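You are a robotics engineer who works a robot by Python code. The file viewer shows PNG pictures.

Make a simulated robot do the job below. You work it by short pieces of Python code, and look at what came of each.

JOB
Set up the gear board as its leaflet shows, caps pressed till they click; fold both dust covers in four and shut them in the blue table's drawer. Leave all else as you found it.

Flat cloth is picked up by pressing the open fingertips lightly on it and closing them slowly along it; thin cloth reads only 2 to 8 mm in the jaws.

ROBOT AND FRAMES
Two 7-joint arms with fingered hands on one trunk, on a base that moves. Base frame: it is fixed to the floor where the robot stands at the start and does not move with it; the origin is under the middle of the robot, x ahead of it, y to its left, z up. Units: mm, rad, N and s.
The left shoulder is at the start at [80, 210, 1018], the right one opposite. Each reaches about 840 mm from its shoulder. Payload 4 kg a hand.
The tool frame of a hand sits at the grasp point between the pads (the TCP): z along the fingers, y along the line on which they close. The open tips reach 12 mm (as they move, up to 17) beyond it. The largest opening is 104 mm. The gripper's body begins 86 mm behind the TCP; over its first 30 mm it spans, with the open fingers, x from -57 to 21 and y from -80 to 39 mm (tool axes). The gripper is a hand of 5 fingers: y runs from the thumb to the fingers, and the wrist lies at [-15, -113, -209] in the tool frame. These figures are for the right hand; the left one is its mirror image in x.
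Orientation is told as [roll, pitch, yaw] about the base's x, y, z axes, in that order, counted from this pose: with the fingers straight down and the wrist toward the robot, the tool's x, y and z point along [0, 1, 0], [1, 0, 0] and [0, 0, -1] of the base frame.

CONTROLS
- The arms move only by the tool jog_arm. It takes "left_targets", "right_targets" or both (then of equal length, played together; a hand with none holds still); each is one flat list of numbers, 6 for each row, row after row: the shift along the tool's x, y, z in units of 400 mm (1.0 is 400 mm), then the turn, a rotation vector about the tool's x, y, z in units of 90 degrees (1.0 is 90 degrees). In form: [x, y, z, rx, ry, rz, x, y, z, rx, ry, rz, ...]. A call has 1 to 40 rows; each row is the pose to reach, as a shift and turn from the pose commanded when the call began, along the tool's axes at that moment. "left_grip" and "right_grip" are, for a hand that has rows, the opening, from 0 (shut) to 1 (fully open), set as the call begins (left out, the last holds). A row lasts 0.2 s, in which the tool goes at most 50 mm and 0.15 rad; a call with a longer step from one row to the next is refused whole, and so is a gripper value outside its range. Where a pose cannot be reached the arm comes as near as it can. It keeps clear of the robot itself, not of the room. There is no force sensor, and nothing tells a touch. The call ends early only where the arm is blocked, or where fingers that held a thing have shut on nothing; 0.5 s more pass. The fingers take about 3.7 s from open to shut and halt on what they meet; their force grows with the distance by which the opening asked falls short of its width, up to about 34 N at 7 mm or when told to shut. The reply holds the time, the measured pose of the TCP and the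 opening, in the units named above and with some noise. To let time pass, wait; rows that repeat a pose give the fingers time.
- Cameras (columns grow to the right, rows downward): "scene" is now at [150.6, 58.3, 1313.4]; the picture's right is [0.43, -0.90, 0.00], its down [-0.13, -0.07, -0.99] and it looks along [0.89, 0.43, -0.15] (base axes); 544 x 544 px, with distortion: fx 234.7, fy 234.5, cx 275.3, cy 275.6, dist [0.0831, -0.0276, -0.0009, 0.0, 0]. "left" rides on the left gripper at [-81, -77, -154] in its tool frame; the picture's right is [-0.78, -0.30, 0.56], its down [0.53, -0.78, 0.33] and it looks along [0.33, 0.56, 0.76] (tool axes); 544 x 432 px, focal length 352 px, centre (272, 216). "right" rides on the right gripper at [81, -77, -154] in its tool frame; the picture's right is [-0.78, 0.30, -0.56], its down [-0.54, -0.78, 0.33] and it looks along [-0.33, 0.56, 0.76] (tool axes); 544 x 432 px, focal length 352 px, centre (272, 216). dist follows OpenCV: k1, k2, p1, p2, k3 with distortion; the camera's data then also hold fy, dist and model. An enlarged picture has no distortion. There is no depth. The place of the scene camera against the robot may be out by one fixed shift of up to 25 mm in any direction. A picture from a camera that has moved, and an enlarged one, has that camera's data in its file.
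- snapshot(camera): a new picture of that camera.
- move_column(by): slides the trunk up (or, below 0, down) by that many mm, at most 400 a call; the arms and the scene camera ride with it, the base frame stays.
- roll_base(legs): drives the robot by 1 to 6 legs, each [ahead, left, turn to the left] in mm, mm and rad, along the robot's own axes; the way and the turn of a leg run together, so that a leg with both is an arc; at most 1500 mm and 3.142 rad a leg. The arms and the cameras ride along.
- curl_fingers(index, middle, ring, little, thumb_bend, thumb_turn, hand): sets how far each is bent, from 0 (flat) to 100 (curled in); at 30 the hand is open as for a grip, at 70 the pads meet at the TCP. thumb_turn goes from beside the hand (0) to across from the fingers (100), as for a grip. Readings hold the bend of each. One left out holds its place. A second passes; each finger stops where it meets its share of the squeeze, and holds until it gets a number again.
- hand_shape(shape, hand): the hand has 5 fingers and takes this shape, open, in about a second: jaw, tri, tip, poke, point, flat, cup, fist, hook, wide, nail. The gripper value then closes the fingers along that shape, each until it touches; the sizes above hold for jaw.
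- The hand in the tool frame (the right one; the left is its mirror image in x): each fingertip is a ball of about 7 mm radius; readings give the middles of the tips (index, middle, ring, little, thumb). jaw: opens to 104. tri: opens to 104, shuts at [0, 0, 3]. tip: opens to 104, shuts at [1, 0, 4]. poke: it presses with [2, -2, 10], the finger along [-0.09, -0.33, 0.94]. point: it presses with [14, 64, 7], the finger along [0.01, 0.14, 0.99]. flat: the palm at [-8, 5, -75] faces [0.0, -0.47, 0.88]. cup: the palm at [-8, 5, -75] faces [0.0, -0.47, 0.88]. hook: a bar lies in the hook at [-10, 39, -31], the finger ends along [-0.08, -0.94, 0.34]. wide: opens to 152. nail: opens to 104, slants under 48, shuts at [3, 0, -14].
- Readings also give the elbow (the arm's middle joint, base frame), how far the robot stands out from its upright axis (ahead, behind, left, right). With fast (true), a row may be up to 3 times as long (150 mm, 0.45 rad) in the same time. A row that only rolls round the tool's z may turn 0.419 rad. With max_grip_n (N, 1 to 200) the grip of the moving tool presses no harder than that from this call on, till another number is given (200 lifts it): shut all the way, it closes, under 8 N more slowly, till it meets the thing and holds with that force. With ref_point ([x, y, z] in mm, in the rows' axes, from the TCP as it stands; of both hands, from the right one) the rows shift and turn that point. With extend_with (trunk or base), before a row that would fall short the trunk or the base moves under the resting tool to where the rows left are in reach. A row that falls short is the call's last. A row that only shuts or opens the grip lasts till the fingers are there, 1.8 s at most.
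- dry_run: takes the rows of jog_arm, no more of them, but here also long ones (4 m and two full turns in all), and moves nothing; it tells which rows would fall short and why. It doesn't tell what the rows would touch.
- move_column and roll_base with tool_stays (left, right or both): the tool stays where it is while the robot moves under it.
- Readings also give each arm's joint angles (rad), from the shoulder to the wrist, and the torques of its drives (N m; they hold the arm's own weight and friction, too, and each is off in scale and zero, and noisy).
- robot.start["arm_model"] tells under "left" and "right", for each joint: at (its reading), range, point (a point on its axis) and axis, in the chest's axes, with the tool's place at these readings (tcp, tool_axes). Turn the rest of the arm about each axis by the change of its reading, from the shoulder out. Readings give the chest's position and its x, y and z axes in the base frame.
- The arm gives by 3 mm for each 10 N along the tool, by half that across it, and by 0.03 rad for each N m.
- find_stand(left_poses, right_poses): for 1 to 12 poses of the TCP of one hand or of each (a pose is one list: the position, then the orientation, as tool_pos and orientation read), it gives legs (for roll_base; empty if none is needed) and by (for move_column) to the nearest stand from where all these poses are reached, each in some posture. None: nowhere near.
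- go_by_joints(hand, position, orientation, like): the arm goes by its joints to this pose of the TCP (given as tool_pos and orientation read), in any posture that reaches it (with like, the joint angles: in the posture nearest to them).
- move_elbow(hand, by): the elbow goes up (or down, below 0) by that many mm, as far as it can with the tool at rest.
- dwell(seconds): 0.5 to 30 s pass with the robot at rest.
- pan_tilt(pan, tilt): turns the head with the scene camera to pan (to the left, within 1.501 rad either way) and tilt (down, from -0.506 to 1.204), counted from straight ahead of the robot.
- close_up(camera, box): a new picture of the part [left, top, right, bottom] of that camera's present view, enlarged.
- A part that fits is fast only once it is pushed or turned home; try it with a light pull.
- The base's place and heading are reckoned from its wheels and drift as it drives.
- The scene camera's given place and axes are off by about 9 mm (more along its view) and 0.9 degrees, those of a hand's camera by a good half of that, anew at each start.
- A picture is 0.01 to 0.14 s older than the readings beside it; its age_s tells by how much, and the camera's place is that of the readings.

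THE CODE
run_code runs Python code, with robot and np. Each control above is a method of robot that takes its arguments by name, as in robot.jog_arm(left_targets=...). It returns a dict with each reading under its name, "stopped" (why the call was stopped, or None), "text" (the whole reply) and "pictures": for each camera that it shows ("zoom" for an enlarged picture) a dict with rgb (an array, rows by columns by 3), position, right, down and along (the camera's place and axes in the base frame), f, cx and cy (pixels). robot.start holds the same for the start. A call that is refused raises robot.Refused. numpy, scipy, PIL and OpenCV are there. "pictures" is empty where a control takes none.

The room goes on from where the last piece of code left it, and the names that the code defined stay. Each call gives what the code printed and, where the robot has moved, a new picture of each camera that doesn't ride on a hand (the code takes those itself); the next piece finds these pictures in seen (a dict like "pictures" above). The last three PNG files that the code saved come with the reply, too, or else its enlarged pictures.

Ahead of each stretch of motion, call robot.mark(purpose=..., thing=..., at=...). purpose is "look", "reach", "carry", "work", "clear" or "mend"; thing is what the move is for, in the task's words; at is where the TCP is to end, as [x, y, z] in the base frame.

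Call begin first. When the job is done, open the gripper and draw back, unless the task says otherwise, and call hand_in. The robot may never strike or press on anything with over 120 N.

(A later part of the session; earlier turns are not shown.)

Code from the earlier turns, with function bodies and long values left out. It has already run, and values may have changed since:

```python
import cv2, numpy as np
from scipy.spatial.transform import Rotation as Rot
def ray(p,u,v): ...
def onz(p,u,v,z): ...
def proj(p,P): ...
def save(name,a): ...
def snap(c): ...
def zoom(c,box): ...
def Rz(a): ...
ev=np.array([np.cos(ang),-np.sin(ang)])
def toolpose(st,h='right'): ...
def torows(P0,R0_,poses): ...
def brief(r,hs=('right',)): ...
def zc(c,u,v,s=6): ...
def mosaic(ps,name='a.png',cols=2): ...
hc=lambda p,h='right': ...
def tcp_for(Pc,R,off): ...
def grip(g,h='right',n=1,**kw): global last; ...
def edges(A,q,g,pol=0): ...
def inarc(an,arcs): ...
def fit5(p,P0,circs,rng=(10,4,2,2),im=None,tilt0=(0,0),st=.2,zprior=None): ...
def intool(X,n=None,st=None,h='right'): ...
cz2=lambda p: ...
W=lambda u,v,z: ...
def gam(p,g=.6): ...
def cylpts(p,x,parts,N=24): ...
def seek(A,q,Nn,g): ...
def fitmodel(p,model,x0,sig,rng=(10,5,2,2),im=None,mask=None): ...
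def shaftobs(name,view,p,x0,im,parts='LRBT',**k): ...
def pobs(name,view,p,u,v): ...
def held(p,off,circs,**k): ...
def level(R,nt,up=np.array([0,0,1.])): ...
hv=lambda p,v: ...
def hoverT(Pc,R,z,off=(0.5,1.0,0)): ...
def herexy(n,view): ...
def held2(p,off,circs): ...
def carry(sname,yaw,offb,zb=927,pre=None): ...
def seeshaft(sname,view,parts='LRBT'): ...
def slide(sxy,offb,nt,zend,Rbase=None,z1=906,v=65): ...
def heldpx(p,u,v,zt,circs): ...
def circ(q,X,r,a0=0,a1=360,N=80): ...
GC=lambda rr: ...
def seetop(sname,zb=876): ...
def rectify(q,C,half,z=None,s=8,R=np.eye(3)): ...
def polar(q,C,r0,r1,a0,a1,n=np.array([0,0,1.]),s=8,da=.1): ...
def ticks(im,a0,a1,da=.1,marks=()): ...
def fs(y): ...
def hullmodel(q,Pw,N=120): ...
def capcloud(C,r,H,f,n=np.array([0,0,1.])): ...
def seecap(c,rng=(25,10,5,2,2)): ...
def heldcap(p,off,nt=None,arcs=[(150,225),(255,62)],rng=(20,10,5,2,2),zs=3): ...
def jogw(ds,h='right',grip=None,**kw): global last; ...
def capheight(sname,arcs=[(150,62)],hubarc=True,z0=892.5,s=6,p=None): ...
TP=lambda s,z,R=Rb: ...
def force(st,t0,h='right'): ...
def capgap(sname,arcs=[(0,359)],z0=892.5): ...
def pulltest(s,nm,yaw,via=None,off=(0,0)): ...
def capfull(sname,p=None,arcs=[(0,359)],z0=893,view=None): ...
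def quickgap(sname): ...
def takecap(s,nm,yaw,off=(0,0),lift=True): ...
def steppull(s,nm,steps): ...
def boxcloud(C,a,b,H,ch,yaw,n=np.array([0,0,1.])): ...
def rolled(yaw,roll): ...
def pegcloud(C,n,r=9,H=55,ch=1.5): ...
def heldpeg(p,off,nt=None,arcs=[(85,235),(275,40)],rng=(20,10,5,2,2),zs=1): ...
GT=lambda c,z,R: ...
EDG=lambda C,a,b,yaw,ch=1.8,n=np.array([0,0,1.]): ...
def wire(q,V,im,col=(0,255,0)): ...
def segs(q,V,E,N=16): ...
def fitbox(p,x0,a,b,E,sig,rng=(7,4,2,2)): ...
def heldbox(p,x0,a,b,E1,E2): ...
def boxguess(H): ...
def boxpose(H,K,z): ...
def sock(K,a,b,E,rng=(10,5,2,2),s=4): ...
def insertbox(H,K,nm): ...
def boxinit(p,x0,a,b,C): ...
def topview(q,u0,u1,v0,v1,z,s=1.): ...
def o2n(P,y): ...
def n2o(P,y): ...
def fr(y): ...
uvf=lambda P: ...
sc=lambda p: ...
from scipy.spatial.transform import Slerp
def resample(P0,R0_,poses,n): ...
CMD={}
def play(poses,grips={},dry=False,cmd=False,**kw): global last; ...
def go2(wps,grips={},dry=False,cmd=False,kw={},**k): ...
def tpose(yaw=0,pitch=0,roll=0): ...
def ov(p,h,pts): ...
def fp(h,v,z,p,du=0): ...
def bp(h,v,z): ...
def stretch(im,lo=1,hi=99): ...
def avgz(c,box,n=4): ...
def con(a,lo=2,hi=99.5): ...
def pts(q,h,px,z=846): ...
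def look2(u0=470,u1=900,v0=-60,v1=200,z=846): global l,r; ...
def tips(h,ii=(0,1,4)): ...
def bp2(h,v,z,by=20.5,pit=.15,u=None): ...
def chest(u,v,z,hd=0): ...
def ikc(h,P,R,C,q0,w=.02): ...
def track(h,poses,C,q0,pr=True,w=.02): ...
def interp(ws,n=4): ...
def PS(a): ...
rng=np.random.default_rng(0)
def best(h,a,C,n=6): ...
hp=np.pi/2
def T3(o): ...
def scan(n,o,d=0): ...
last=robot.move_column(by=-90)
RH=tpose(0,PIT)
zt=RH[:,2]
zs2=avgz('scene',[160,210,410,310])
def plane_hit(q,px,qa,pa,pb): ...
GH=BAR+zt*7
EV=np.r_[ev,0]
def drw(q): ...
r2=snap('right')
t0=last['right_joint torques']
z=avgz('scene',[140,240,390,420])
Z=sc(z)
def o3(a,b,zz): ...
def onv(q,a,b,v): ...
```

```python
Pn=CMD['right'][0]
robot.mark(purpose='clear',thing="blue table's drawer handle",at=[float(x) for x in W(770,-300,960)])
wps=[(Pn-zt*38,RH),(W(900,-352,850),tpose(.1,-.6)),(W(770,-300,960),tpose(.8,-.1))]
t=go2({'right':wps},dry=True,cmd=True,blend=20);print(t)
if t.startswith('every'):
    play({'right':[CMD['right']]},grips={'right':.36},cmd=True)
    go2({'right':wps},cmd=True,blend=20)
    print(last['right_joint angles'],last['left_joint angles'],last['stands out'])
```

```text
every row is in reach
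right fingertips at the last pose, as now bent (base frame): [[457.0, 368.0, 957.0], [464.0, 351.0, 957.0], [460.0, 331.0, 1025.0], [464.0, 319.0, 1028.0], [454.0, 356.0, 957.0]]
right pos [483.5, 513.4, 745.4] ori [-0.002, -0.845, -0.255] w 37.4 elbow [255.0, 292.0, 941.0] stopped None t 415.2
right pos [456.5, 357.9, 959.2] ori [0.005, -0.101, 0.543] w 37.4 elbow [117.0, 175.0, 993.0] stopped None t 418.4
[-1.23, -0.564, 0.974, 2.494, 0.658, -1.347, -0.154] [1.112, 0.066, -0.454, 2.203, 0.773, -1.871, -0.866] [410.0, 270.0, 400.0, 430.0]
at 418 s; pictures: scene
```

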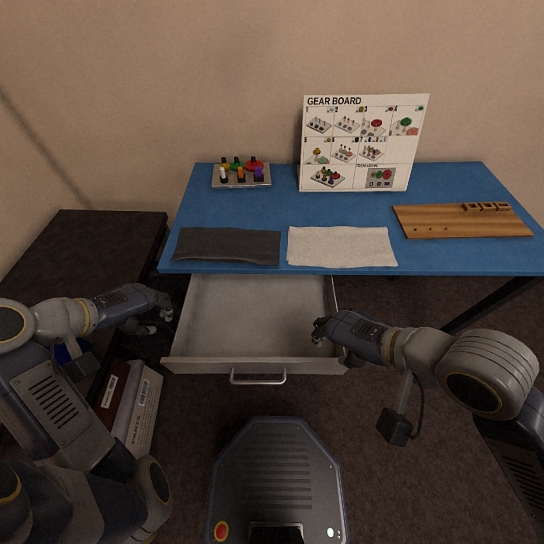

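```python
robot.mark(purpose='reach',thing='light dust cover',at=[float(x) for x in W(672,150,853)])
last=robot.roll_base(legs=[[150,-12,0]]);brief(last,('left','right'));print(last['robot x, y, heading'],uvf(np.array(last['robot x, y, heading'])))
HEAD=last['robot x, y, heading'][2]
zs=avgz('scene',[140,210,460,440]);zs['rgb']=np.clip(zs['rgb'],0,255).astype(np.uint8)
save('a.png',con(topview(sc(zs),470,1270,-60,220,843,1.35),1,99))
YAW={'left':-hp,'right':hp}
def PP(h,u,v,z,pit=0,dy=0): return (W(u,v,z),tpose(YAW[h]+dy,pit))
def path(h,v0,v1):
    return [PP(h,672+(70 if h=='left' else -40),v0,925),PP(h,672,v0,870),PP(h,672,v0,853),PP(h,672,v0,1020),PP(h,760,v1,1020),PP(h,745,v1,900),PP(h,905,v1,735)]
a={}
for h,(v0,v1) in {'left':(50,-192),'right':(150,-92)}.items(): a[h+'_targets']=torows(*toolpose(last,h),path(h,v0,v1))
print(robot.dry_run(**a)['text'])
```

```text
left pos [749.2, 640.5, 949.3] ori [-0.002, -0.1, -0.85] w 20.0 elbow [468.0, 670.0, 940.0] stopped None t 420.3
right pos [601.2, 307.6, 958.6] ori [0.005, -0.099, 0.545] w 37.4 elbow [261.0, 124.0, 993.0] stopped None t 420.3
[342.7, 478.3, -0.252] [ 857.516 -440.097]
every row is in reach
left fingertips at the last pose, as now bent (base frame): [[581.0, 447.0, 731.0], [598.0, 442.0, 731.0], [620.0, 462.0, 790.0], [631.0, 460.0, 797.0], [599.0, 479.0, 732.0]]
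right fingertips at the last pose, as now bent (base frame): [[690.0, 463.0, 732.0], [706.0, 459.0, 732.0], [713.0, 423.0, 792.0], [724.0, 419.0, 798.0], [684.0, 411.0, 733.0]]
at 420 s; pictures: scene, a.png
```

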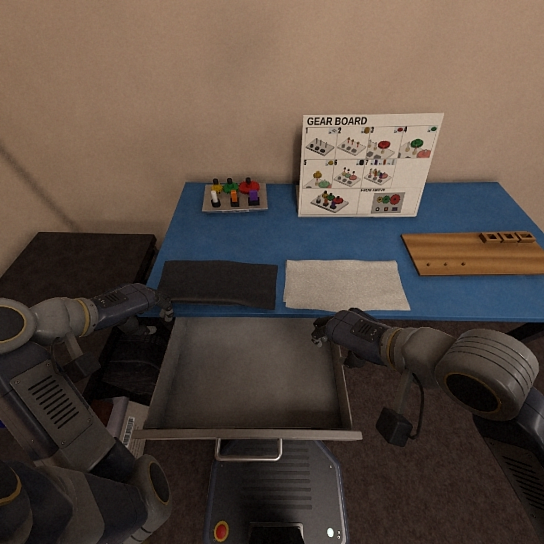

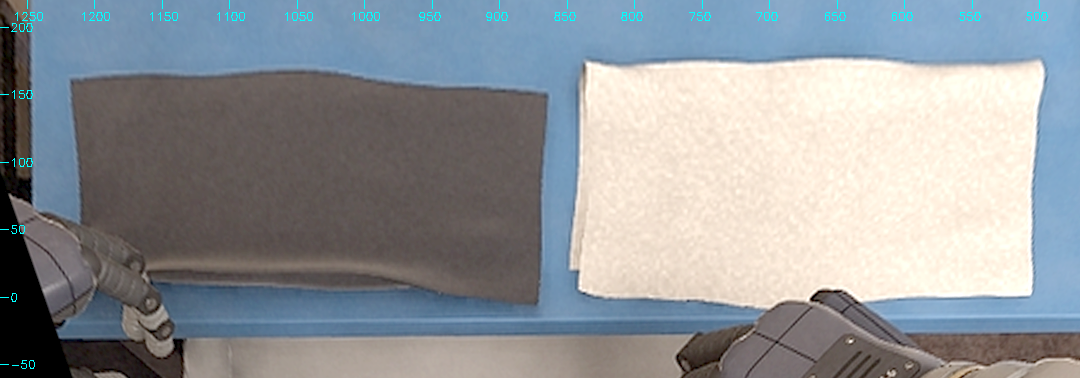

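```python
GP={'left':(673,49),'right':(668.5,150)};DY=-.04
wps={h:[PP(h,GP[h][0]+(70 if h=='left' else -10),GP[h][1]-(5 if h=='left' else 15),925,0,DY),PP(h,*GP[h],872,0,DY)] for h in GP}
t=go2(wps,dry=True);print(t)
if t.startswith('every'):
    go2(wps,grips={'left':.39,'right':.39})
    for h in GP: print(h,tips(h),uvf(np.array(last[h+'_elbow'])),last[h+'_joint angles'])
    l=snap('left');r=snap('right');z=zoom('scene',[260,210,440,350])
    mosaic([topview(hc(l,'left'),470,880,-40,220,843,1.3),topview(hc(r,'right'),470,880,-40,220,843,1.3)],'a.png',2)
    mosaic([gam(l['rgb']),gam(r['rgb']),gam(z['rgb'])],'b.png',3)
```

```text
every row is in reach
left fingertips at the last pose, as now bent (base frame): [[754.0, 162.0, 868.0], [771.0, 156.0, 868.0], [794.0, 175.0, 927.0], [805.0, 173.0, 934.0], [773.0, 193.0, 869.0]]
right fingertips at the last pose, as now bent (base frame): [[864.0, 173.0, 869.0], [881.0, 168.0, 869.0], [886.0, 132.0, 929.0], [896.0, 127.0, 935.0], [857.0, 121.0, 870.0]]
left pos [768.3, 175.8, 872.0] ori [0.002, 0.0, -1.866] w 38.5 elbow [682.0, 551.9, 1056.0] stopped None t 427.4
right pos [865.0, 145.8, 873.4] ori [-0.003, -0.007, 1.272] w 40.0 elbow [548.0, 93.0, 1062.0] stopped None t 427.4
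left [array([646.7,  37.9, 868.7]), array([646.5,  56.1, 868. ]), array([701.4,  49.4, 869. ])] [1015.067 -130.712] [-0.298, 0.955, -0.773, 0.822, 1.084, -1.159, -0.876]
right [array([696.1, 142.6, 869.8]), array([695.8, 160.2, 869.5]), array([640.5, 147.8, 869.6])] [ 537.173 -143.475] [0.436, 0.983, -0.7, 0.74, 1.216, -1.543, -1.513]
at 427 s; pictures: scene, a.png, b.png
```

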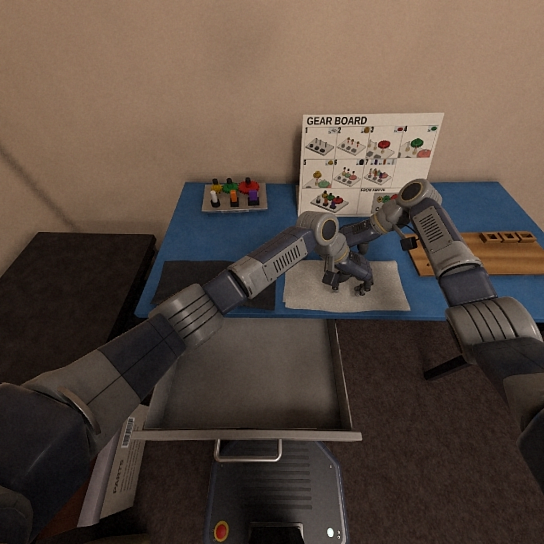

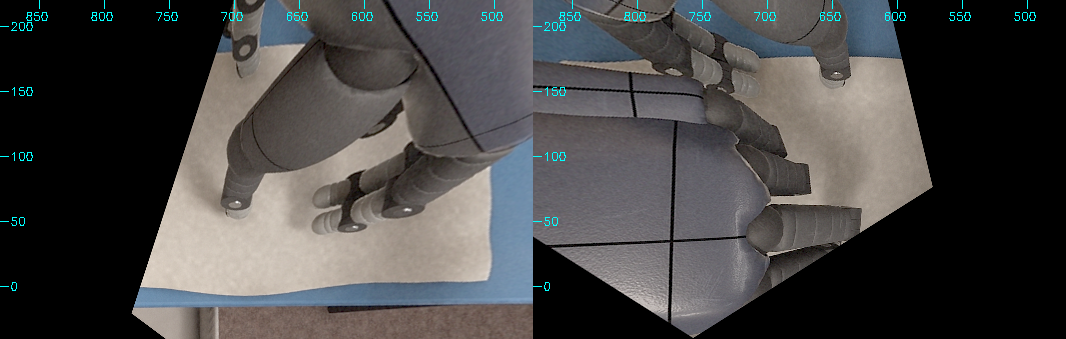

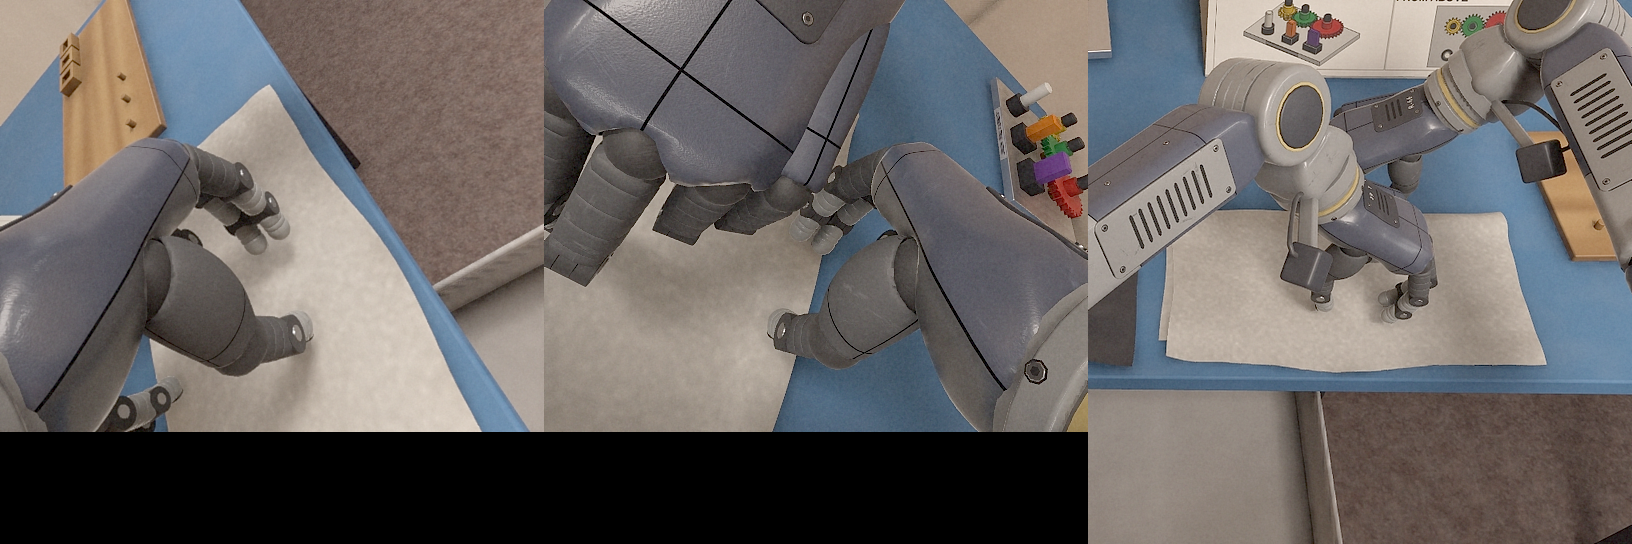

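```python
T0={h:last[h+'_joint torques'] for h in GP}
play({h:[PP(h,*GP[h],z,0,DY) for z in (865,858,854,851.5)] for h in GP},cmd=True)
for h in GP: print(h,force(last,T0[h],h),tips(h))
play({h:[CMD[h]]*2 for h in GP},grips={'left':0,'right':0},cmd=True,max_grip_n=6)
for h in GP: print(h,force(last,T0[h],h),last[h+'_fingertips'])
l=snap('left');r=snap('right');z=zoom('scene',[270,220,430,340])
mosaic([gam(l['rgb']),gam(r['rgb'])],'b.png',2);save('a.png',gam(z['rgb']))
```

```text
left pos [768.2, 175.1, 854.1] ori [0.003, -0.004, -1.866] w 38.7 elbow [678.0, 550.0, 1052.0] stopped None t 428.7
right pos [864.5, 146.3, 853.7] ori [-0.003, -0.007, 1.272] w 40.3 elbow [548.0, 98.0, 1058.0] stopped None t 428.7
left (array([0.111, 0.825, 4.6  ]), array([-0. ,  0.2, -0.4, -0.2,  0. ,  0. ,  0.1])) [array([646. ,  38. , 850.9]), array([645.8,  56.2, 850.2]), array([700.7,  49.4, 851. ])]
right (array([-0.562, -0.264,  0.991]), array([-0.4,  0.4, -0.3, -0.3, -0. , -0. ,  0. ])) [array([696.4, 142. , 850.1]), array([696.2, 159.6, 849.8]), array([640.9, 147.2, 849.9])]
left pos [768.4, 175.1, 854.8] ori [0.005, -0.004, -1.866] w 0.0 elbow [678.0, 550.0, 1052.0] stopped None t 431.4
right pos [864.1, 146.2, 854.9] ori [-0.003, -0.005, 1.272] w 0.0 elbow [548.0, 98.0, 1058.0] stopped None t 431.4
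left (array([ 1.233, -0.343,  5.556]), array([ 0.4, -0.1, -0.4,  0.2,  0.1,  0. ,  0. ])) [[-9.2, 3.1, 3.5], [8.6, 3.2, 4.6], [25.3, -7.5, -60.6], [35.7, -7.8, -67.2], [1.1, -8.8, 4.1]]
right (array([-1.707, -0.64 ,  3.815]), array([-0.2,  0.2, -0.1, -0.2, -0. , -0. , -0. ])) [[9.0, 5.7, 4.4], [-8.1, 4.3, 5.9], [-24.0, -6.9, -61.5], [-36.7, -8.1, -67.2], [1.8, -10.3, 3.6]]
at 431 s; pictures: scene, b.png, a.png
```

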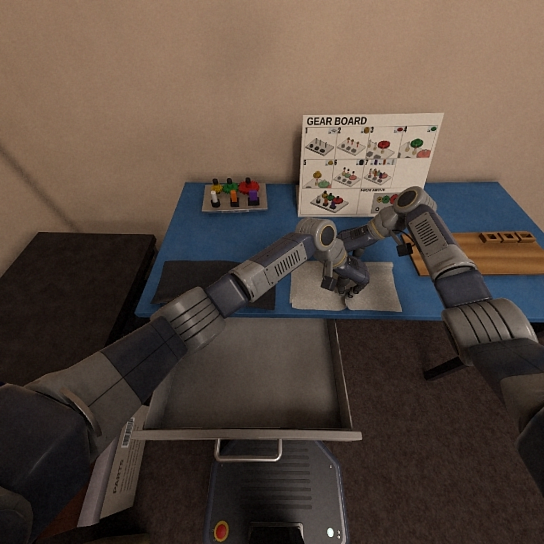

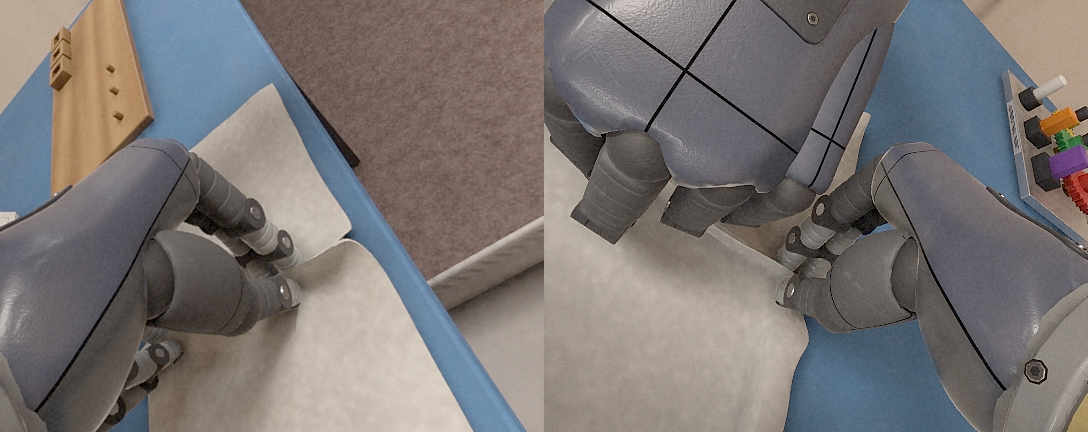

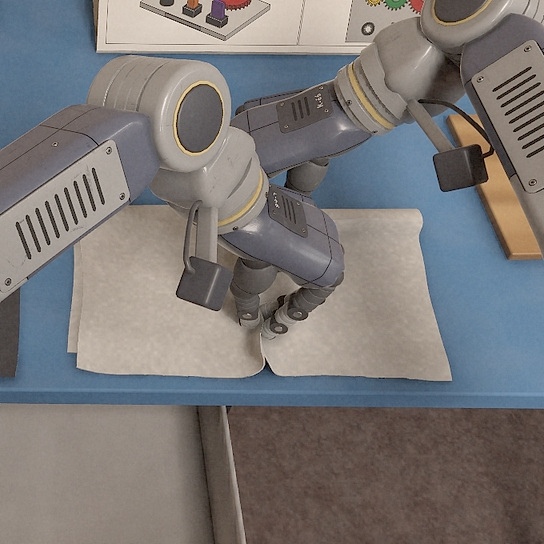

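```python
sep=np.hypot(4.5,101)
robot.mark(purpose='work',thing='light dust cover: fold in four',at=[float(x) for x in W(672,140,1022)])
wps={'left':[PP('left',673,49,900,0,DY),PP('left',674,39,1022)],'right':[PP('right',668.5,150,900,0,DY),PP('right',674,39+sep+.5,1022)]}
t=go2(wps,dry=True,cmd=True);print(t)
if t.startswith('every'):
    go2(wps,cmd=True,v=90)
    for h in GP: print(h,last[h+'_fingertips'])
    l=snap('left');r=snap('right');z=zoom('scene',[280,170,450,340])
    mosaic([gam(l['rgb']),gam(r['rgb'])],'b.png',2);save('a.png',gam(z['rgb']))
```

```text
every row is in reach
left fingertips at the last pose, as now bent (base frame): [[749.0, 179.0, 1018.0], [765.0, 173.0, 1017.0], [784.0, 180.0, 1083.0], [795.0, 178.0, 1089.0], [762.0, 188.0, 1018.0]]
right fingertips at the last pose, as now bent (base frame): [[849.0, 160.0, 1019.0], [865.0, 155.0, 1018.0], [877.0, 140.0, 1084.0], [889.0, 136.0, 1090.0], [853.0, 144.0, 1019.0]]
left pos [758.1, 178.6, 1022.2] ori [0.002, 0.002, -1.827] w 0.0 elbow [713.0, 544.0, 1103.0] stopped None t 434.1
right pos [856.2, 153.5, 1023.5] ori [-0.005, -0.004, 1.311] w 0.0 elbow [566.0, 72.0, 1107.0] stopped None t 434.1
left [[-9.2, 3.1, 3.5], [8.6, 3.2, 4.6], [25.8, -4.5, -66.3], [36.1, -6.0, -70.7], [1.1, -8.8, 4.1]]
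right [[9.0, 5.7, 4.4], [-8.1, 4.3, 5.9], [-24.9, -4.5, -64.9], [-37.7, -6.2, -70.7], [0.2, -9.7, 4.1]]
at 434 s; pictures: scene, b.png, a.png
```

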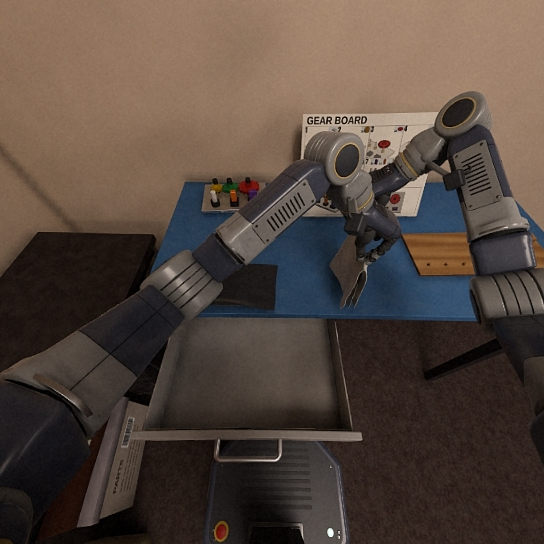

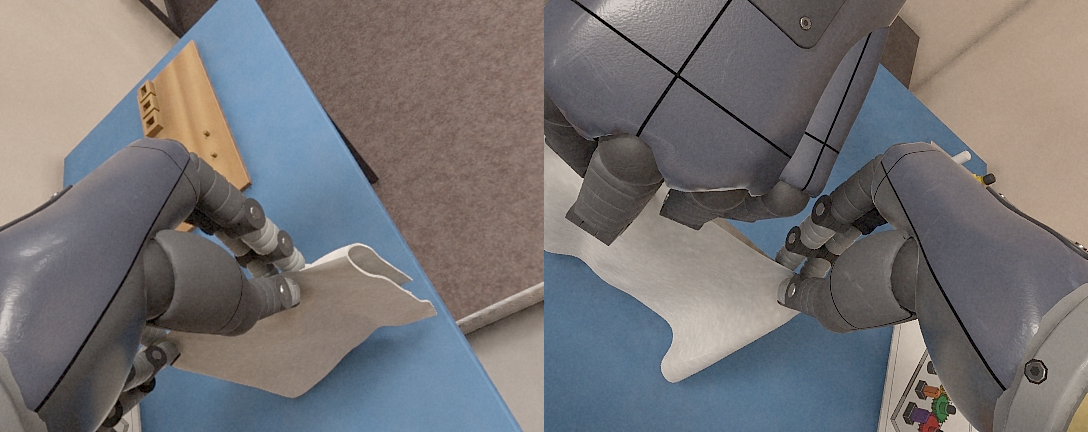

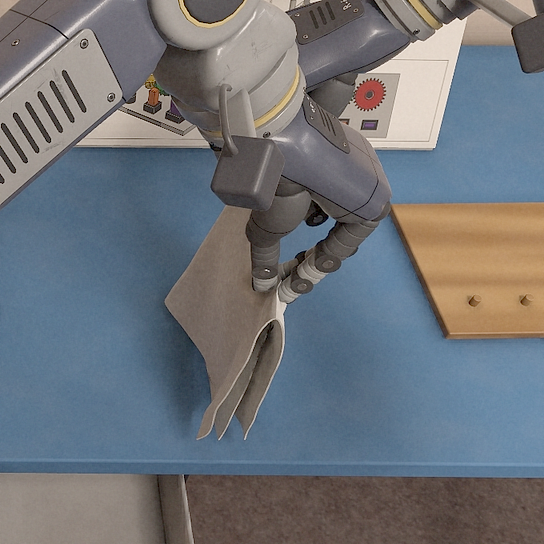

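```python
Z=sc(z);L=hc(l,'left');Rr=hc(r,'right')
print('near left',T3([(Z,197,438),(L,436,315)]),'far left',T3([(Z,165,302),(L,293,398)]),'near right',T3([(Z,245,440),(L,412,279)]))
print('far right',[np.r_[uvf(onz(Rr,128,381,zz)),zz].round(0) for zz in (865,875)])
zs=zoom('scene',[130,300,380,460]);Z=sc(zs);save('a.png',gam(zs['rgb']))
im=gam(zs['rgb']).copy()
for P in [W(u,v,zz) for u in (703,1150) for v in (-30,-271) for zz in (712,803)]:
    cv2.circle(im,tuple(int(round(x)) for x in proj(Z,P)[0]),3,(255,0,0),1)
save('a.png',cv2.resize(im,None,fx=1.6,fy=1.6,interpolation=cv2.INTER_CUBIC))
```

```text
near left (array([701.2,  -7.3, 868.9]), [0.33, 0.33]) far left (array([709.6, 147.9, 853.8]), [3.07, 3.07]) near right (array([662.8,  -4.7, 862.1]), [2.38, 2.38])
far right [array([617., 138., 865.]), array([616., 136., 875.])]
at 436 s; pictures: a.png
```

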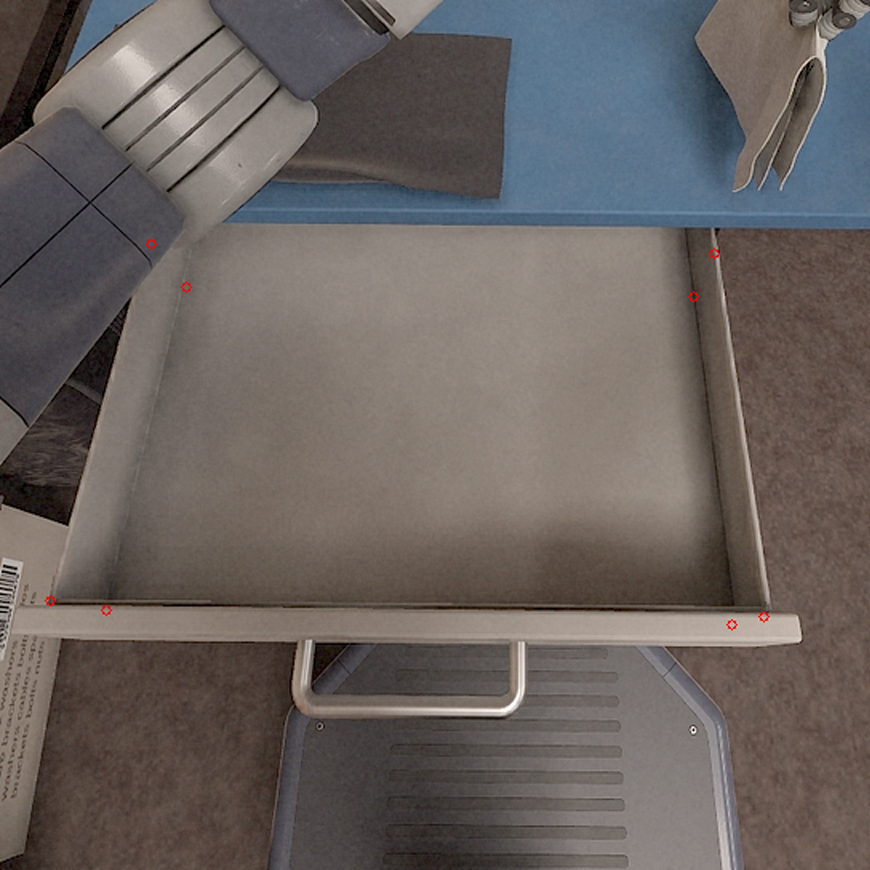

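```python
VN=-192;VV={'left':VN,'right':VN+sep+.5}
robot.mark(purpose='carry',thing='light dust cover',at=[float(x) for x in W(910,VV['right'],736)])
wps={h:[PP(h,765,VV[h],1020),PP(h,774,VV[h],975),PP(h,772,VV[h],880),PP(h,787,VV[h],861),PP(h,835,VV[h],853)] for h in GP}
t=go2(wps,dry=True,cmd=True,v=110,blend=18);print(t)
if t.startswith('every'):
    go2(wps,cmd=True,v=110,blend=18)
    for h in GP: print(h,last[h+'_fingertips'],uvf(np.array(last[h+'_elbow'])))
    l=snap('left');r=snap('right');z=zoom('scene',[230,290,400,460])
    mosaic([gam(l['rgb']),gam(r['rgb'])],'b.png',2);save('a.png',gam(z['rgb']))
```

```text
every row is in reach
left fingertips at the last pose, as now bent (base frame): [[567.0, 393.0, 849.0], [583.0, 388.0, 848.0], [602.0, 391.0, 919.0], [613.0, 390.0, 924.0], [579.0, 402.0, 849.0]]
right fingertips at the last pose, as now bent (base frame): [[667.0, 375.0, 850.0], [683.0, 370.0, 849.0], [697.0, 358.0, 919.0], [708.0, 353.0, 925.0], [672.0, 358.0, 850.0]]
left pos [576.3, 394.0, 852.7] ori [0.003, 0.002, -1.827] w 0.0 elbow [379.0, 649.0, 955.0] stopped None t 441.6
right pos [674.3, 368.3, 854.2] ori [-0.002, -0.002, 1.313] w 0.0 elbow [397.0, 148.0, 961.0] stopped None t 441.6
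left [[-9.2, 3.1, 3.5], [8.6, 3.2, 4.6], [25.8, -4.5, -66.3], [36.1, -6.0, -70.7], [1.1, -8.8, 4.1]] [1031.833 -448.448]
right [[9.0, 5.7, 4.4], [-8.1, 4.3, 5.9], [-24.9, -4.5, -64.9], [-37.7, -6.2, -70.7], [0.2, -9.7, 4.1]] [ 551.921 -303.502]
at 442 s; pictures: scene, b.png, a.png
```

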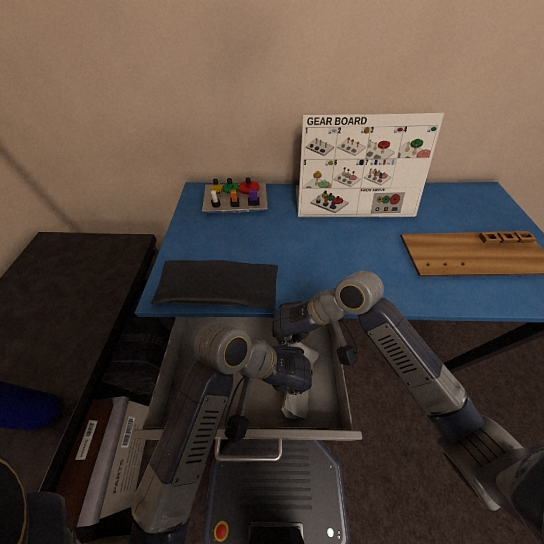

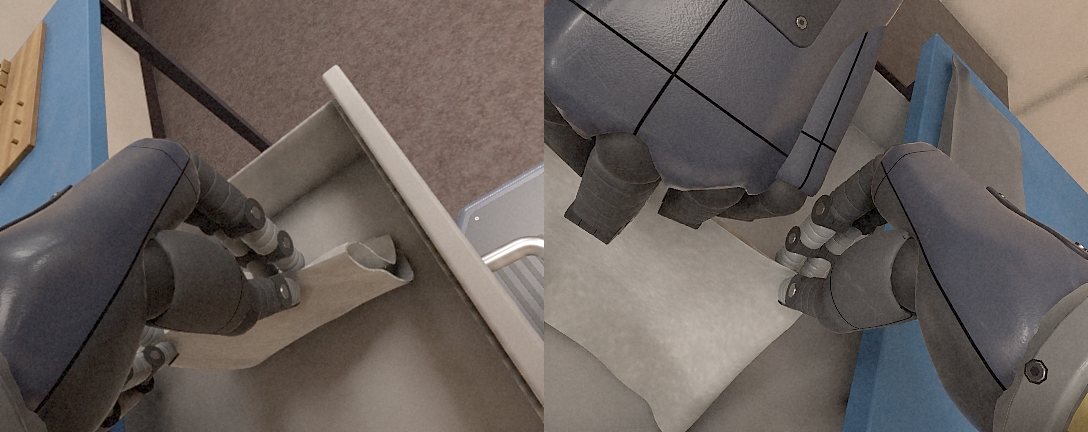

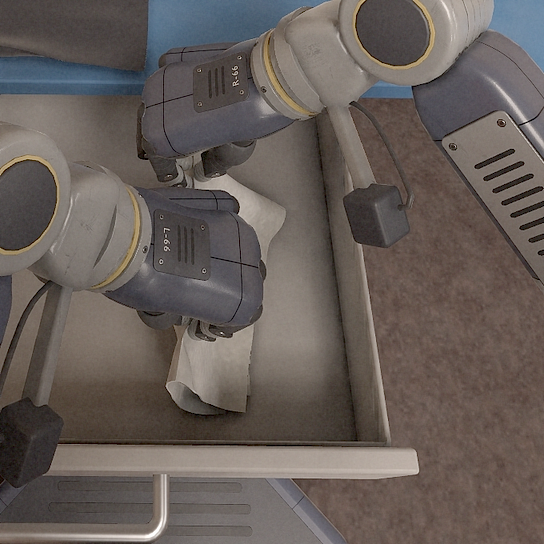

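```python
za=avgz('left',[150,200,440,420]);zb=avgz('scene',[270,335,330,425])
mosaic([con(za['rgb'],1,99),con(zb['rgb'],1,99)],'a.png',2)
Z=sc(z);L=hc(l,'left');Rr=hc(r,'right')
print('far right',T3([(Z,286,207),(Rr,125,440)]),'near right',T3([(Z,246,411),(L,390,236)]))
for nm,px in {'bend':(250,368),'edge':(330,322),'near':(412,278)}.items(): print(nm,[np.r_[uvf(onz(L,*px,zz)),zz].round(0) for zz in (712,730,750)])
```

```text
far right (array([743.2, -85.5, 735.7]), [1.37, 1.37]) near right (array([ 784.4, -238.6,  697.6]), [1.16, 1.16])
bend [array([838., -60., 712.]), array([843., -73., 730.]), array([848., -87., 750.])]
edge [array([ 833., -156.,  712.]), array([ 838., -163.,  730.]), array([ 844., -171.,  750.])]
near [array([ 832., -238.,  712.]), array([ 837., -240.,  730.]), array([ 843., -242.,  750.])]
at 442 s; pictures: a.png
```

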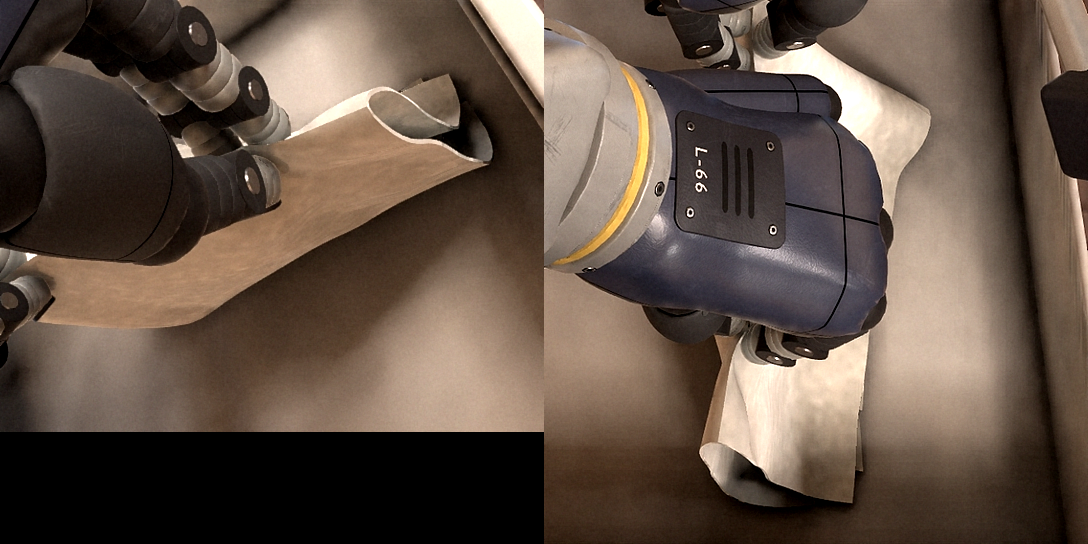

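```python
wps={h:[PP(h,850,VV[h],815),PP(h,890,VV[h],764),PP(h,915,VV[h],738)] for h in GP}
t=go2(wps,dry=True,cmd=True,v=80,blend=18);print(t)
if t.startswith('every'):
    go2(wps,cmd=True,v=80,blend=18)
    for h in GP: print(h,last[h+'_fingertips'],uvf(np.array(last[h+'_elbow'])))
    l=snap('left');r=snap('right');z=zoom('scene',[210,290,380,460])
    mosaic([gam(l['rgb']),gam(r['rgb'])],'b.png',2);save('a.png',gam(z['rgb']))
```

```text
every row is in reach
left fingertips at the last pose, as now bent (base frame): [[587.0, 470.0, 734.0], [603.0, 465.0, 733.0], [623.0, 468.0, 804.0], [634.0, 467.0, 809.0], [600.0, 480.0, 734.0]]
right fingertips at the last pose, as now bent (base frame): [[688.0, 453.0, 735.0], [704.0, 447.0, 734.0], [718.0, 435.0, 804.0], [729.0, 430.0, 810.0], [693.0, 436.0, 735.0]]
left pos [597.5, 471.7, 737.9] ori [0.005, 0.0, -1.826] w 0.0 elbow [343.0, 630.0, 971.0] stopped None t 444.1
right pos [695.2, 446.1, 739.0] ori [0.0, -0.002, 1.313] w 0.0 elbow [424.0, 174.0, 957.0] stopped None t 444.1
left [[-9.2, 3.1, 3.5], [8.6, 3.2, 4.6], [25.8, -4.5, -66.3], [36.1, -6.0, -70.7], [1.1, -8.8, 4.1]] [1004.294 -478.425]
right [[9.0, 5.7, 4.4], [-8.1, 4.3, 5.9], [-24.9, -4.5, -64.9], [-37.7, -6.2, -70.7], [0.2, -9.7, 4.1]] [ 583.938 -284.01 ]
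at 444 s; pictures: scene, b.png, a.png
```

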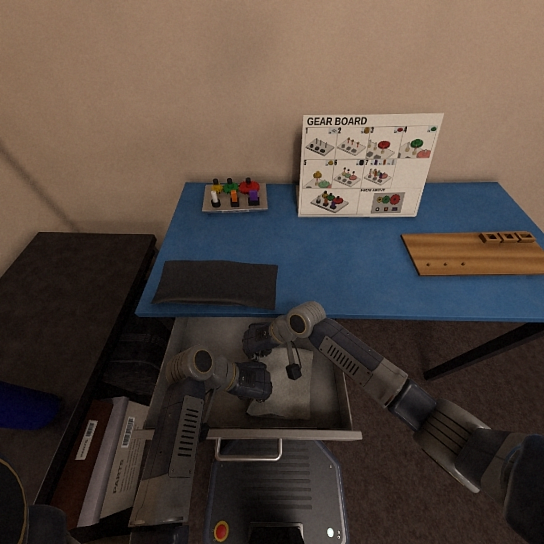

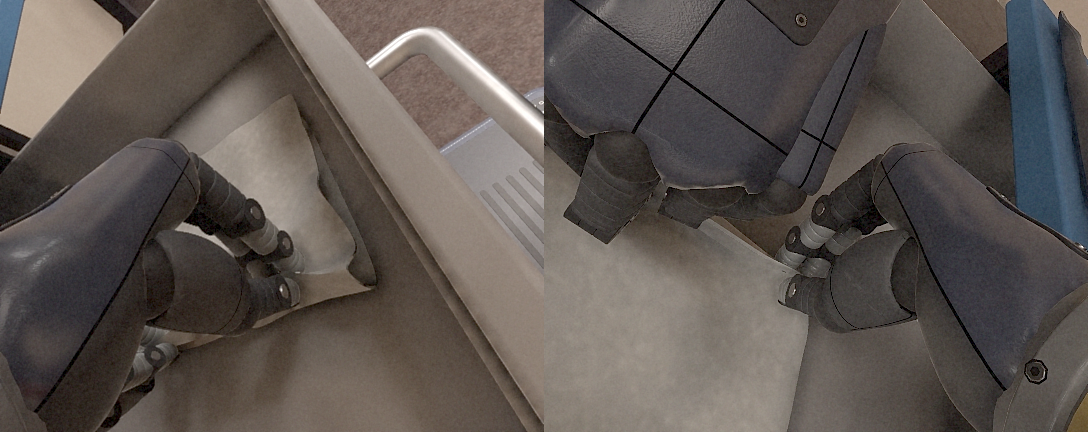

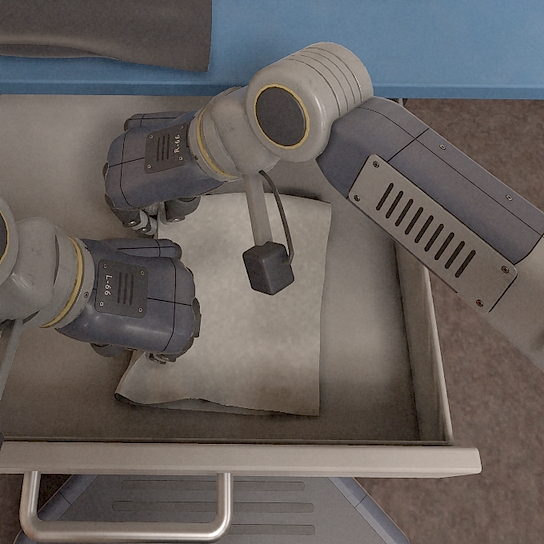

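```python
robot.mark(purpose='clear',thing='light dust cover',at=[float(x) for x in W(915,VV['right'],900)])
play({h:[PP(h,915,VV[h],738)] for h in GP},grips={'left':.25,'right':.25},cmd=True)
GD={'left':(1041,139),'right':(1040,39)}
wps={'left':[PP('left',935,VV['left'],775),PP('left',950,VV['left'],880),PP('left',1090,-150,935),PP('left',1130,40,935),PP('left',1100,139,920),PP('left',*GD['left'],880)],
     'right':[PP('right',935,VV['right'],775),PP('right',925,VV['right'],880),PP('right',880,-70,935),PP('right',890,0,935),PP('right',960,39,920),PP('right',*GD['right'],880)]}
def sync(wps,v=150,blend=25,acc=400):
    """both hands pass their k-th waypoints together"""
    hs=list(wps);Ps={h:np.array([CMD[h][0]]+[p for p,_ in wps[h]]) for h in hs};Rs={h:Rot.from_matrix(np.array([CMD[h][1]]+[r for _,r in wps[h]])) for h in hs}
    d=np.max([np.maximum(np.linalg.norm(np.diff(Ps[h],axis=0),axis=1),v/.6*(Rs[h][:-1].inv()*Rs[h][1:]).magnitude()) for h in hs],0);S=np.r_[0,np.cumsum(d+1e-3)];Lt=S[-1]
    vp=min(v,np.sqrt(Lt*acc));ta=vp/acc;T=Lt/vp+ta;n=int(np.ceil(T/.2));out={h:[] for h in hs}
    for i in range(1,n+1):
        t=T*i/n;s=.5*acc*t*t if t<ta else (Lt-.5*acc*(T-t)**2 if t>T-ta else vp*(t-ta/2));s=min(max(s,0),Lt)
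        b=min(blend,s,Lt-s);ss=np.clip(s+np.linspace(-b,b,15),0,Lt)
        for h in hs: out[h].append((np.array([np.interp(ss,S,Ps[h][:,j]).mean() for j in range(3)]),Slerp(S,Rs[h])(ss).mean().as_matrix()))
    return out
ps=sync(wps,v=160);print(len(ps['left']))
t=play(ps,dry=True,cmd=True);print(t)
Q={h:np.array(last[h+'_joint angles']) for h in GP}
o=track('left',ps['left'],chest(857.5,-440,1240),Q['left'],False);print([x[3].round(0).tolist() for x in o[::3]])
```

```text
left pos [596.3, 471.7, 737.8] ori [0.003, 0.002, -1.826] w 26.6 elbow [342.0, 630.0, 972.0] stopped None t 445.4
right pos [695.6, 445.9, 739.1] ori [-0.002, -0.002, 1.313] w 25.3 elbow [424.0, 174.0, 957.0] stopped None t 445.4
24
left hand would fall short: row 15, 16, 17, 18, 19, 20, 21, 22, 23, 24 (row 15: joint 1, 2 at its end (1 is at the shoulder); short by 22.0 mm and 0.0 rad; another posture of the arm reaches the last pose; with extend_with the robot looks for a place from which the rows are in reach)
left fingertips at the last pose, as now bent (base frame): [[935.0, 492.0, 876.0], [951.0, 487.0, 876.0], [974.0, 509.0, 936.0], [986.0, 507.0, 942.0], [954.0, 529.0, 877.0]]
right fingertips at the last pose, as now bent (base frame): [[848.0, 555.0, 877.0], [865.0, 550.0, 877.0], [874.0, 520.0, 936.0], [885.0, 515.0, 943.0], [846.0, 513.0, 878.0]]
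[[1004.0, -476.0, 969.0], [1008.0, -465.0, 964.0], [1077.0, -421.0, 946.0], [1191.0, -390.0, 969.0], [1252.0, -328.0, 1007.0], [1334.0, -302.0, 1118.0], [1334.0, -301.0, 1119.0], [1309.0, -309.0, 1072.0]]
at 445 s; pictures: scene
```

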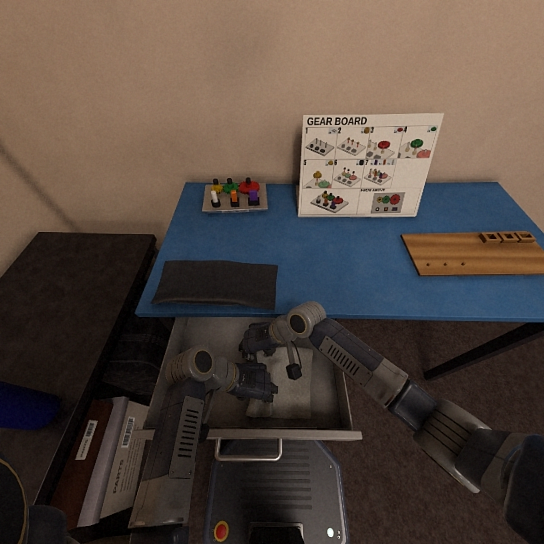

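```python
def mk(dy):
    return {'left':[PP('left',935,VV['left'],775),PP('left',950,VV['left'],880),PP('left',1010,-130,935,0,dy),PP('left',1025,50,935,0,dy),PP('left',1041,139,915),PP('left',*GD['left'],875)],
     'right':[PP('right',935,VV['right'],775),PP('right',915,VV['right'],880),PP('right',830,-85,935),PP('right',850,-20,935),PP('right',970,39,915),PP('right',*GD['right'],875)]}
for dy in (0,.3,.6):
    ps=sync(mk(dy),v=160);print(dy,play(ps,dry=True,cmd=True).split('\n')[0])
print(Q)
```

```text
0 left hand would fall short: row 11, 12, 13, 14, 15, 16, 17, 18, 19, 20, 21, 22, 23 (row 11: joint 1 at its end (1 is at the shoulder); short by 26.0 mm and 0.0 rad; another posture of the arm reaches the last pose; with extend_with the robot looks for a place from which the rows are in reach)
0.3 left hand would fall short: row 12, 13, 14, 15, 16, 17, 18, 19, 20, 21, 22, 23 (row 12: joint 1 at its end (1 is at the shoulder); short by 21.0 mm and 0.0 rad; another posture of the arm reaches the last pose; with extend_with the robot looks for a place from which the rows are in reach)
0.6 every row is in reach
{'left': array([ 0.569, -0.405, -0.515,  1.78 ,  0.449, -1.491, -1.714]), 'right': array([ 0.534,  0.344, -1.361,  1.401,  0.846, -1.045, -0.941])}
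at 445 s; pictures: scene
```

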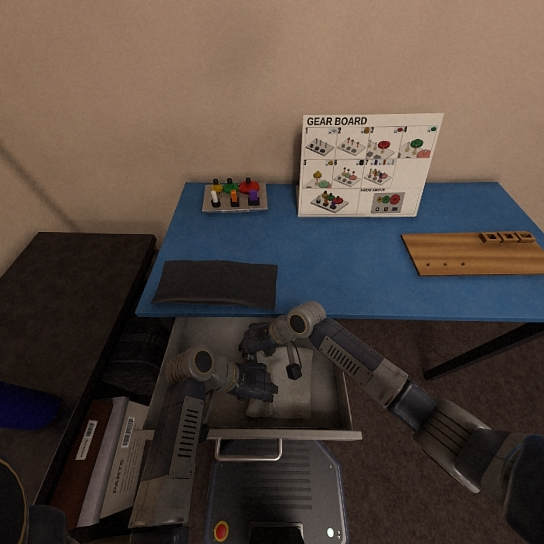

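```python
def rest(h,v0,v1,u0=1080): return [PP(h,1041,v0,853),PP(h,1041,v0,1020),PP(h,u0,v1,1020),PP(h,u0,v1,880),PP(h,u0-62,v1,853),PP(h,940,v1,738),PP(h,925,v1,900)]
for dy in (.6,.9):
    ps=sync(mk(dy),v=160);a={}
    for h,(v0,v1) in {'left':(139,-92),'right':(39,-192)}.items(): a[h+'_targets']=torows(*CMD[h],ps[h]+rest(h,v0,v1))
    print(dy,len(ps['left']),robot.dry_run(**a)['text'].split('\n')[0])
C=chest(857.5,-440,1240)
# families of left-arm postures at the key poses
for a in [(1041,139,853,-hp,0),(1041,139,1020,-hp,0),(1080,-92,1020,-hp,0),(1080,-92,880,-hp,0),(940,-92,738,-hp,0)]:
    out=set()
    for k in range(25):
        q0=np.array([rng.uniform(-1,1.8),rng.uniform(-.8,1.6),rng.uniform(-2,1.5),1.3,rng.uniform(-1.5,1.5),-1.3,rng.uniform(-2,1)])
        q,e,er,E,m=ikc('left',*PS(a),C,q0,.003)
        if e<1 and er<.01 and m>.03: out.add(tuple((np.round(E/10)*10).astype(int).tolist())+(round(float(m),1),))
    print(a[:3],sorted(out))
```

```text
0.6 25 every row is in reach
0.9 30 every row is in reach
(1041, 139, 853) [(1010, -110, 1090, 0.3), (1020, -120, 1070, 0.3), (1030, -120, 1070, 0.3), (1040, -120, 1060, 0.3), (1050, -130, 1050, 0.3), (1060, -130, 1050, 0.3), (1080, -140, 1040, 0.3), (1100, -140, 1040, 0.3), (1140, -150, 1050, 0.4), (1150, -150, 1050, 0.4), (1170, -150, 1060, 0.5), (1180, -150, 1070, 0.5), (1190, -140, 1070, 0.5), (1210, -140, 1100, 0.6), (1220, -140, 1110, 0.6)]
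(1041, 139, 1020) [(1150, -120, 1090, 0.1), (1160, -120, 1100, 0.1), (1180, -120, 1110, 0.2), (1190, -120, 1110, 0.2), (1200, -120, 1120, 0.2), (1200, -120, 1120, 0.3), (1210, -120, 1130, 0.3), (1240, -130, 1170, 0.4)]
(1080, -92, 1020) [(1300, -300, 1060, 0.2), (1310, -310, 1070, 0.2), (1310, -310, 1080, 0.3)]
(1080, -92, 880) [(1180, -350, 960, 0.1), (1190, -350, 970, 0.1), (1220, -360, 980, 0.1)]
(940, -92, 738) [(850, -260, 1060, 0.4), (850, -190, 1130, 0.2), (1060, -380, 940, 0.5), (1070, -380, 940, 0.5), (1080, -380, 940, 0.5), (1090, -380, 940, 0.5), (1200, -340, 970, 0.6), (1220, -320, 990, 0.7)]
at 445 s; pictures: scene
```

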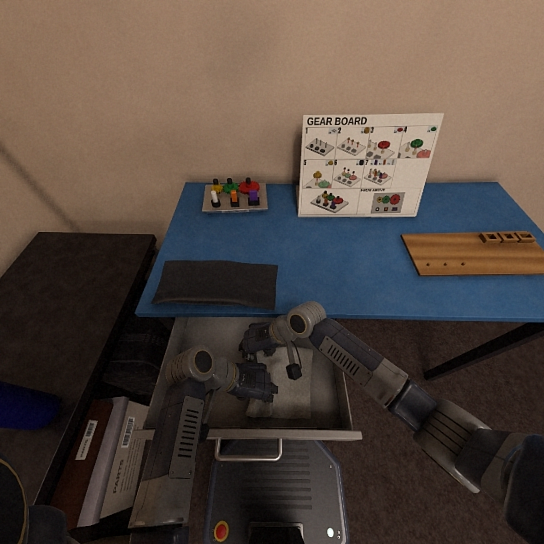

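```python
ps=sync(mk(.6),v=160)
robot.mark(purpose='reach',thing='dark dust cover',at=[float(x) for x in W(*GD['right'],853)])
play(ps,cmd=True)
for h in GP: print(h,tips(h),uvf(np.array(last[h+'_elbow'])),last[h+'_joint angles'])
l=snap('left');r=snap('right');z=avgz('scene',[130,230,370,450]);z['rgb']=np.clip(z['rgb'],0,255).astype(np.uint8)
mosaic([gam(l['rgb']),gam(r['rgb'])],'b.png',2);save('a.png',cv2.resize(gam(z['rgb']),None,fx=1.6,fy=1.6,interpolation=cv2.INTER_CUBIC))
mosaic([topview(hc(l,'left'),840,1250,-40,220,843,1.3),topview(hc(r,'right'),840,1250,-40,220,843,1.3)],'c.png',2)
```

```text
left pos [948.5, 508.8, 875.3] ori [0.0, 0.002, -1.826] w 26.6 elbow [703.0, 702.0, 1050.0] stopped None t 451.5
right pos [851.8, 533.5, 876.2] ori [-0.002, -0.002, 1.313] w 25.3 elbow [609.0, 220.0, 1062.0] stopped None t 451.5
left [array([1021.2,  128.7,  871.5]), array([1021.9,  145.6,  871.1]), array([1062.1,  137.4,  872.6])] [1165.568 -148.615] [0.372, 0.942, -0.569, 0.782, 1.096, -1.611, -1.524]
right [array([1060.7,   29.7,  872.3]), array([1059.9,   45.8,  872.8]), array([1019.3,   38. ,  872.7])] [ 675.518 -116.815] [-0.173, 0.974, -1.004, 0.951, 1.183, -1.091, -0.73]
at 452 s; pictures: scene, b.png, a.png, c.png
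```

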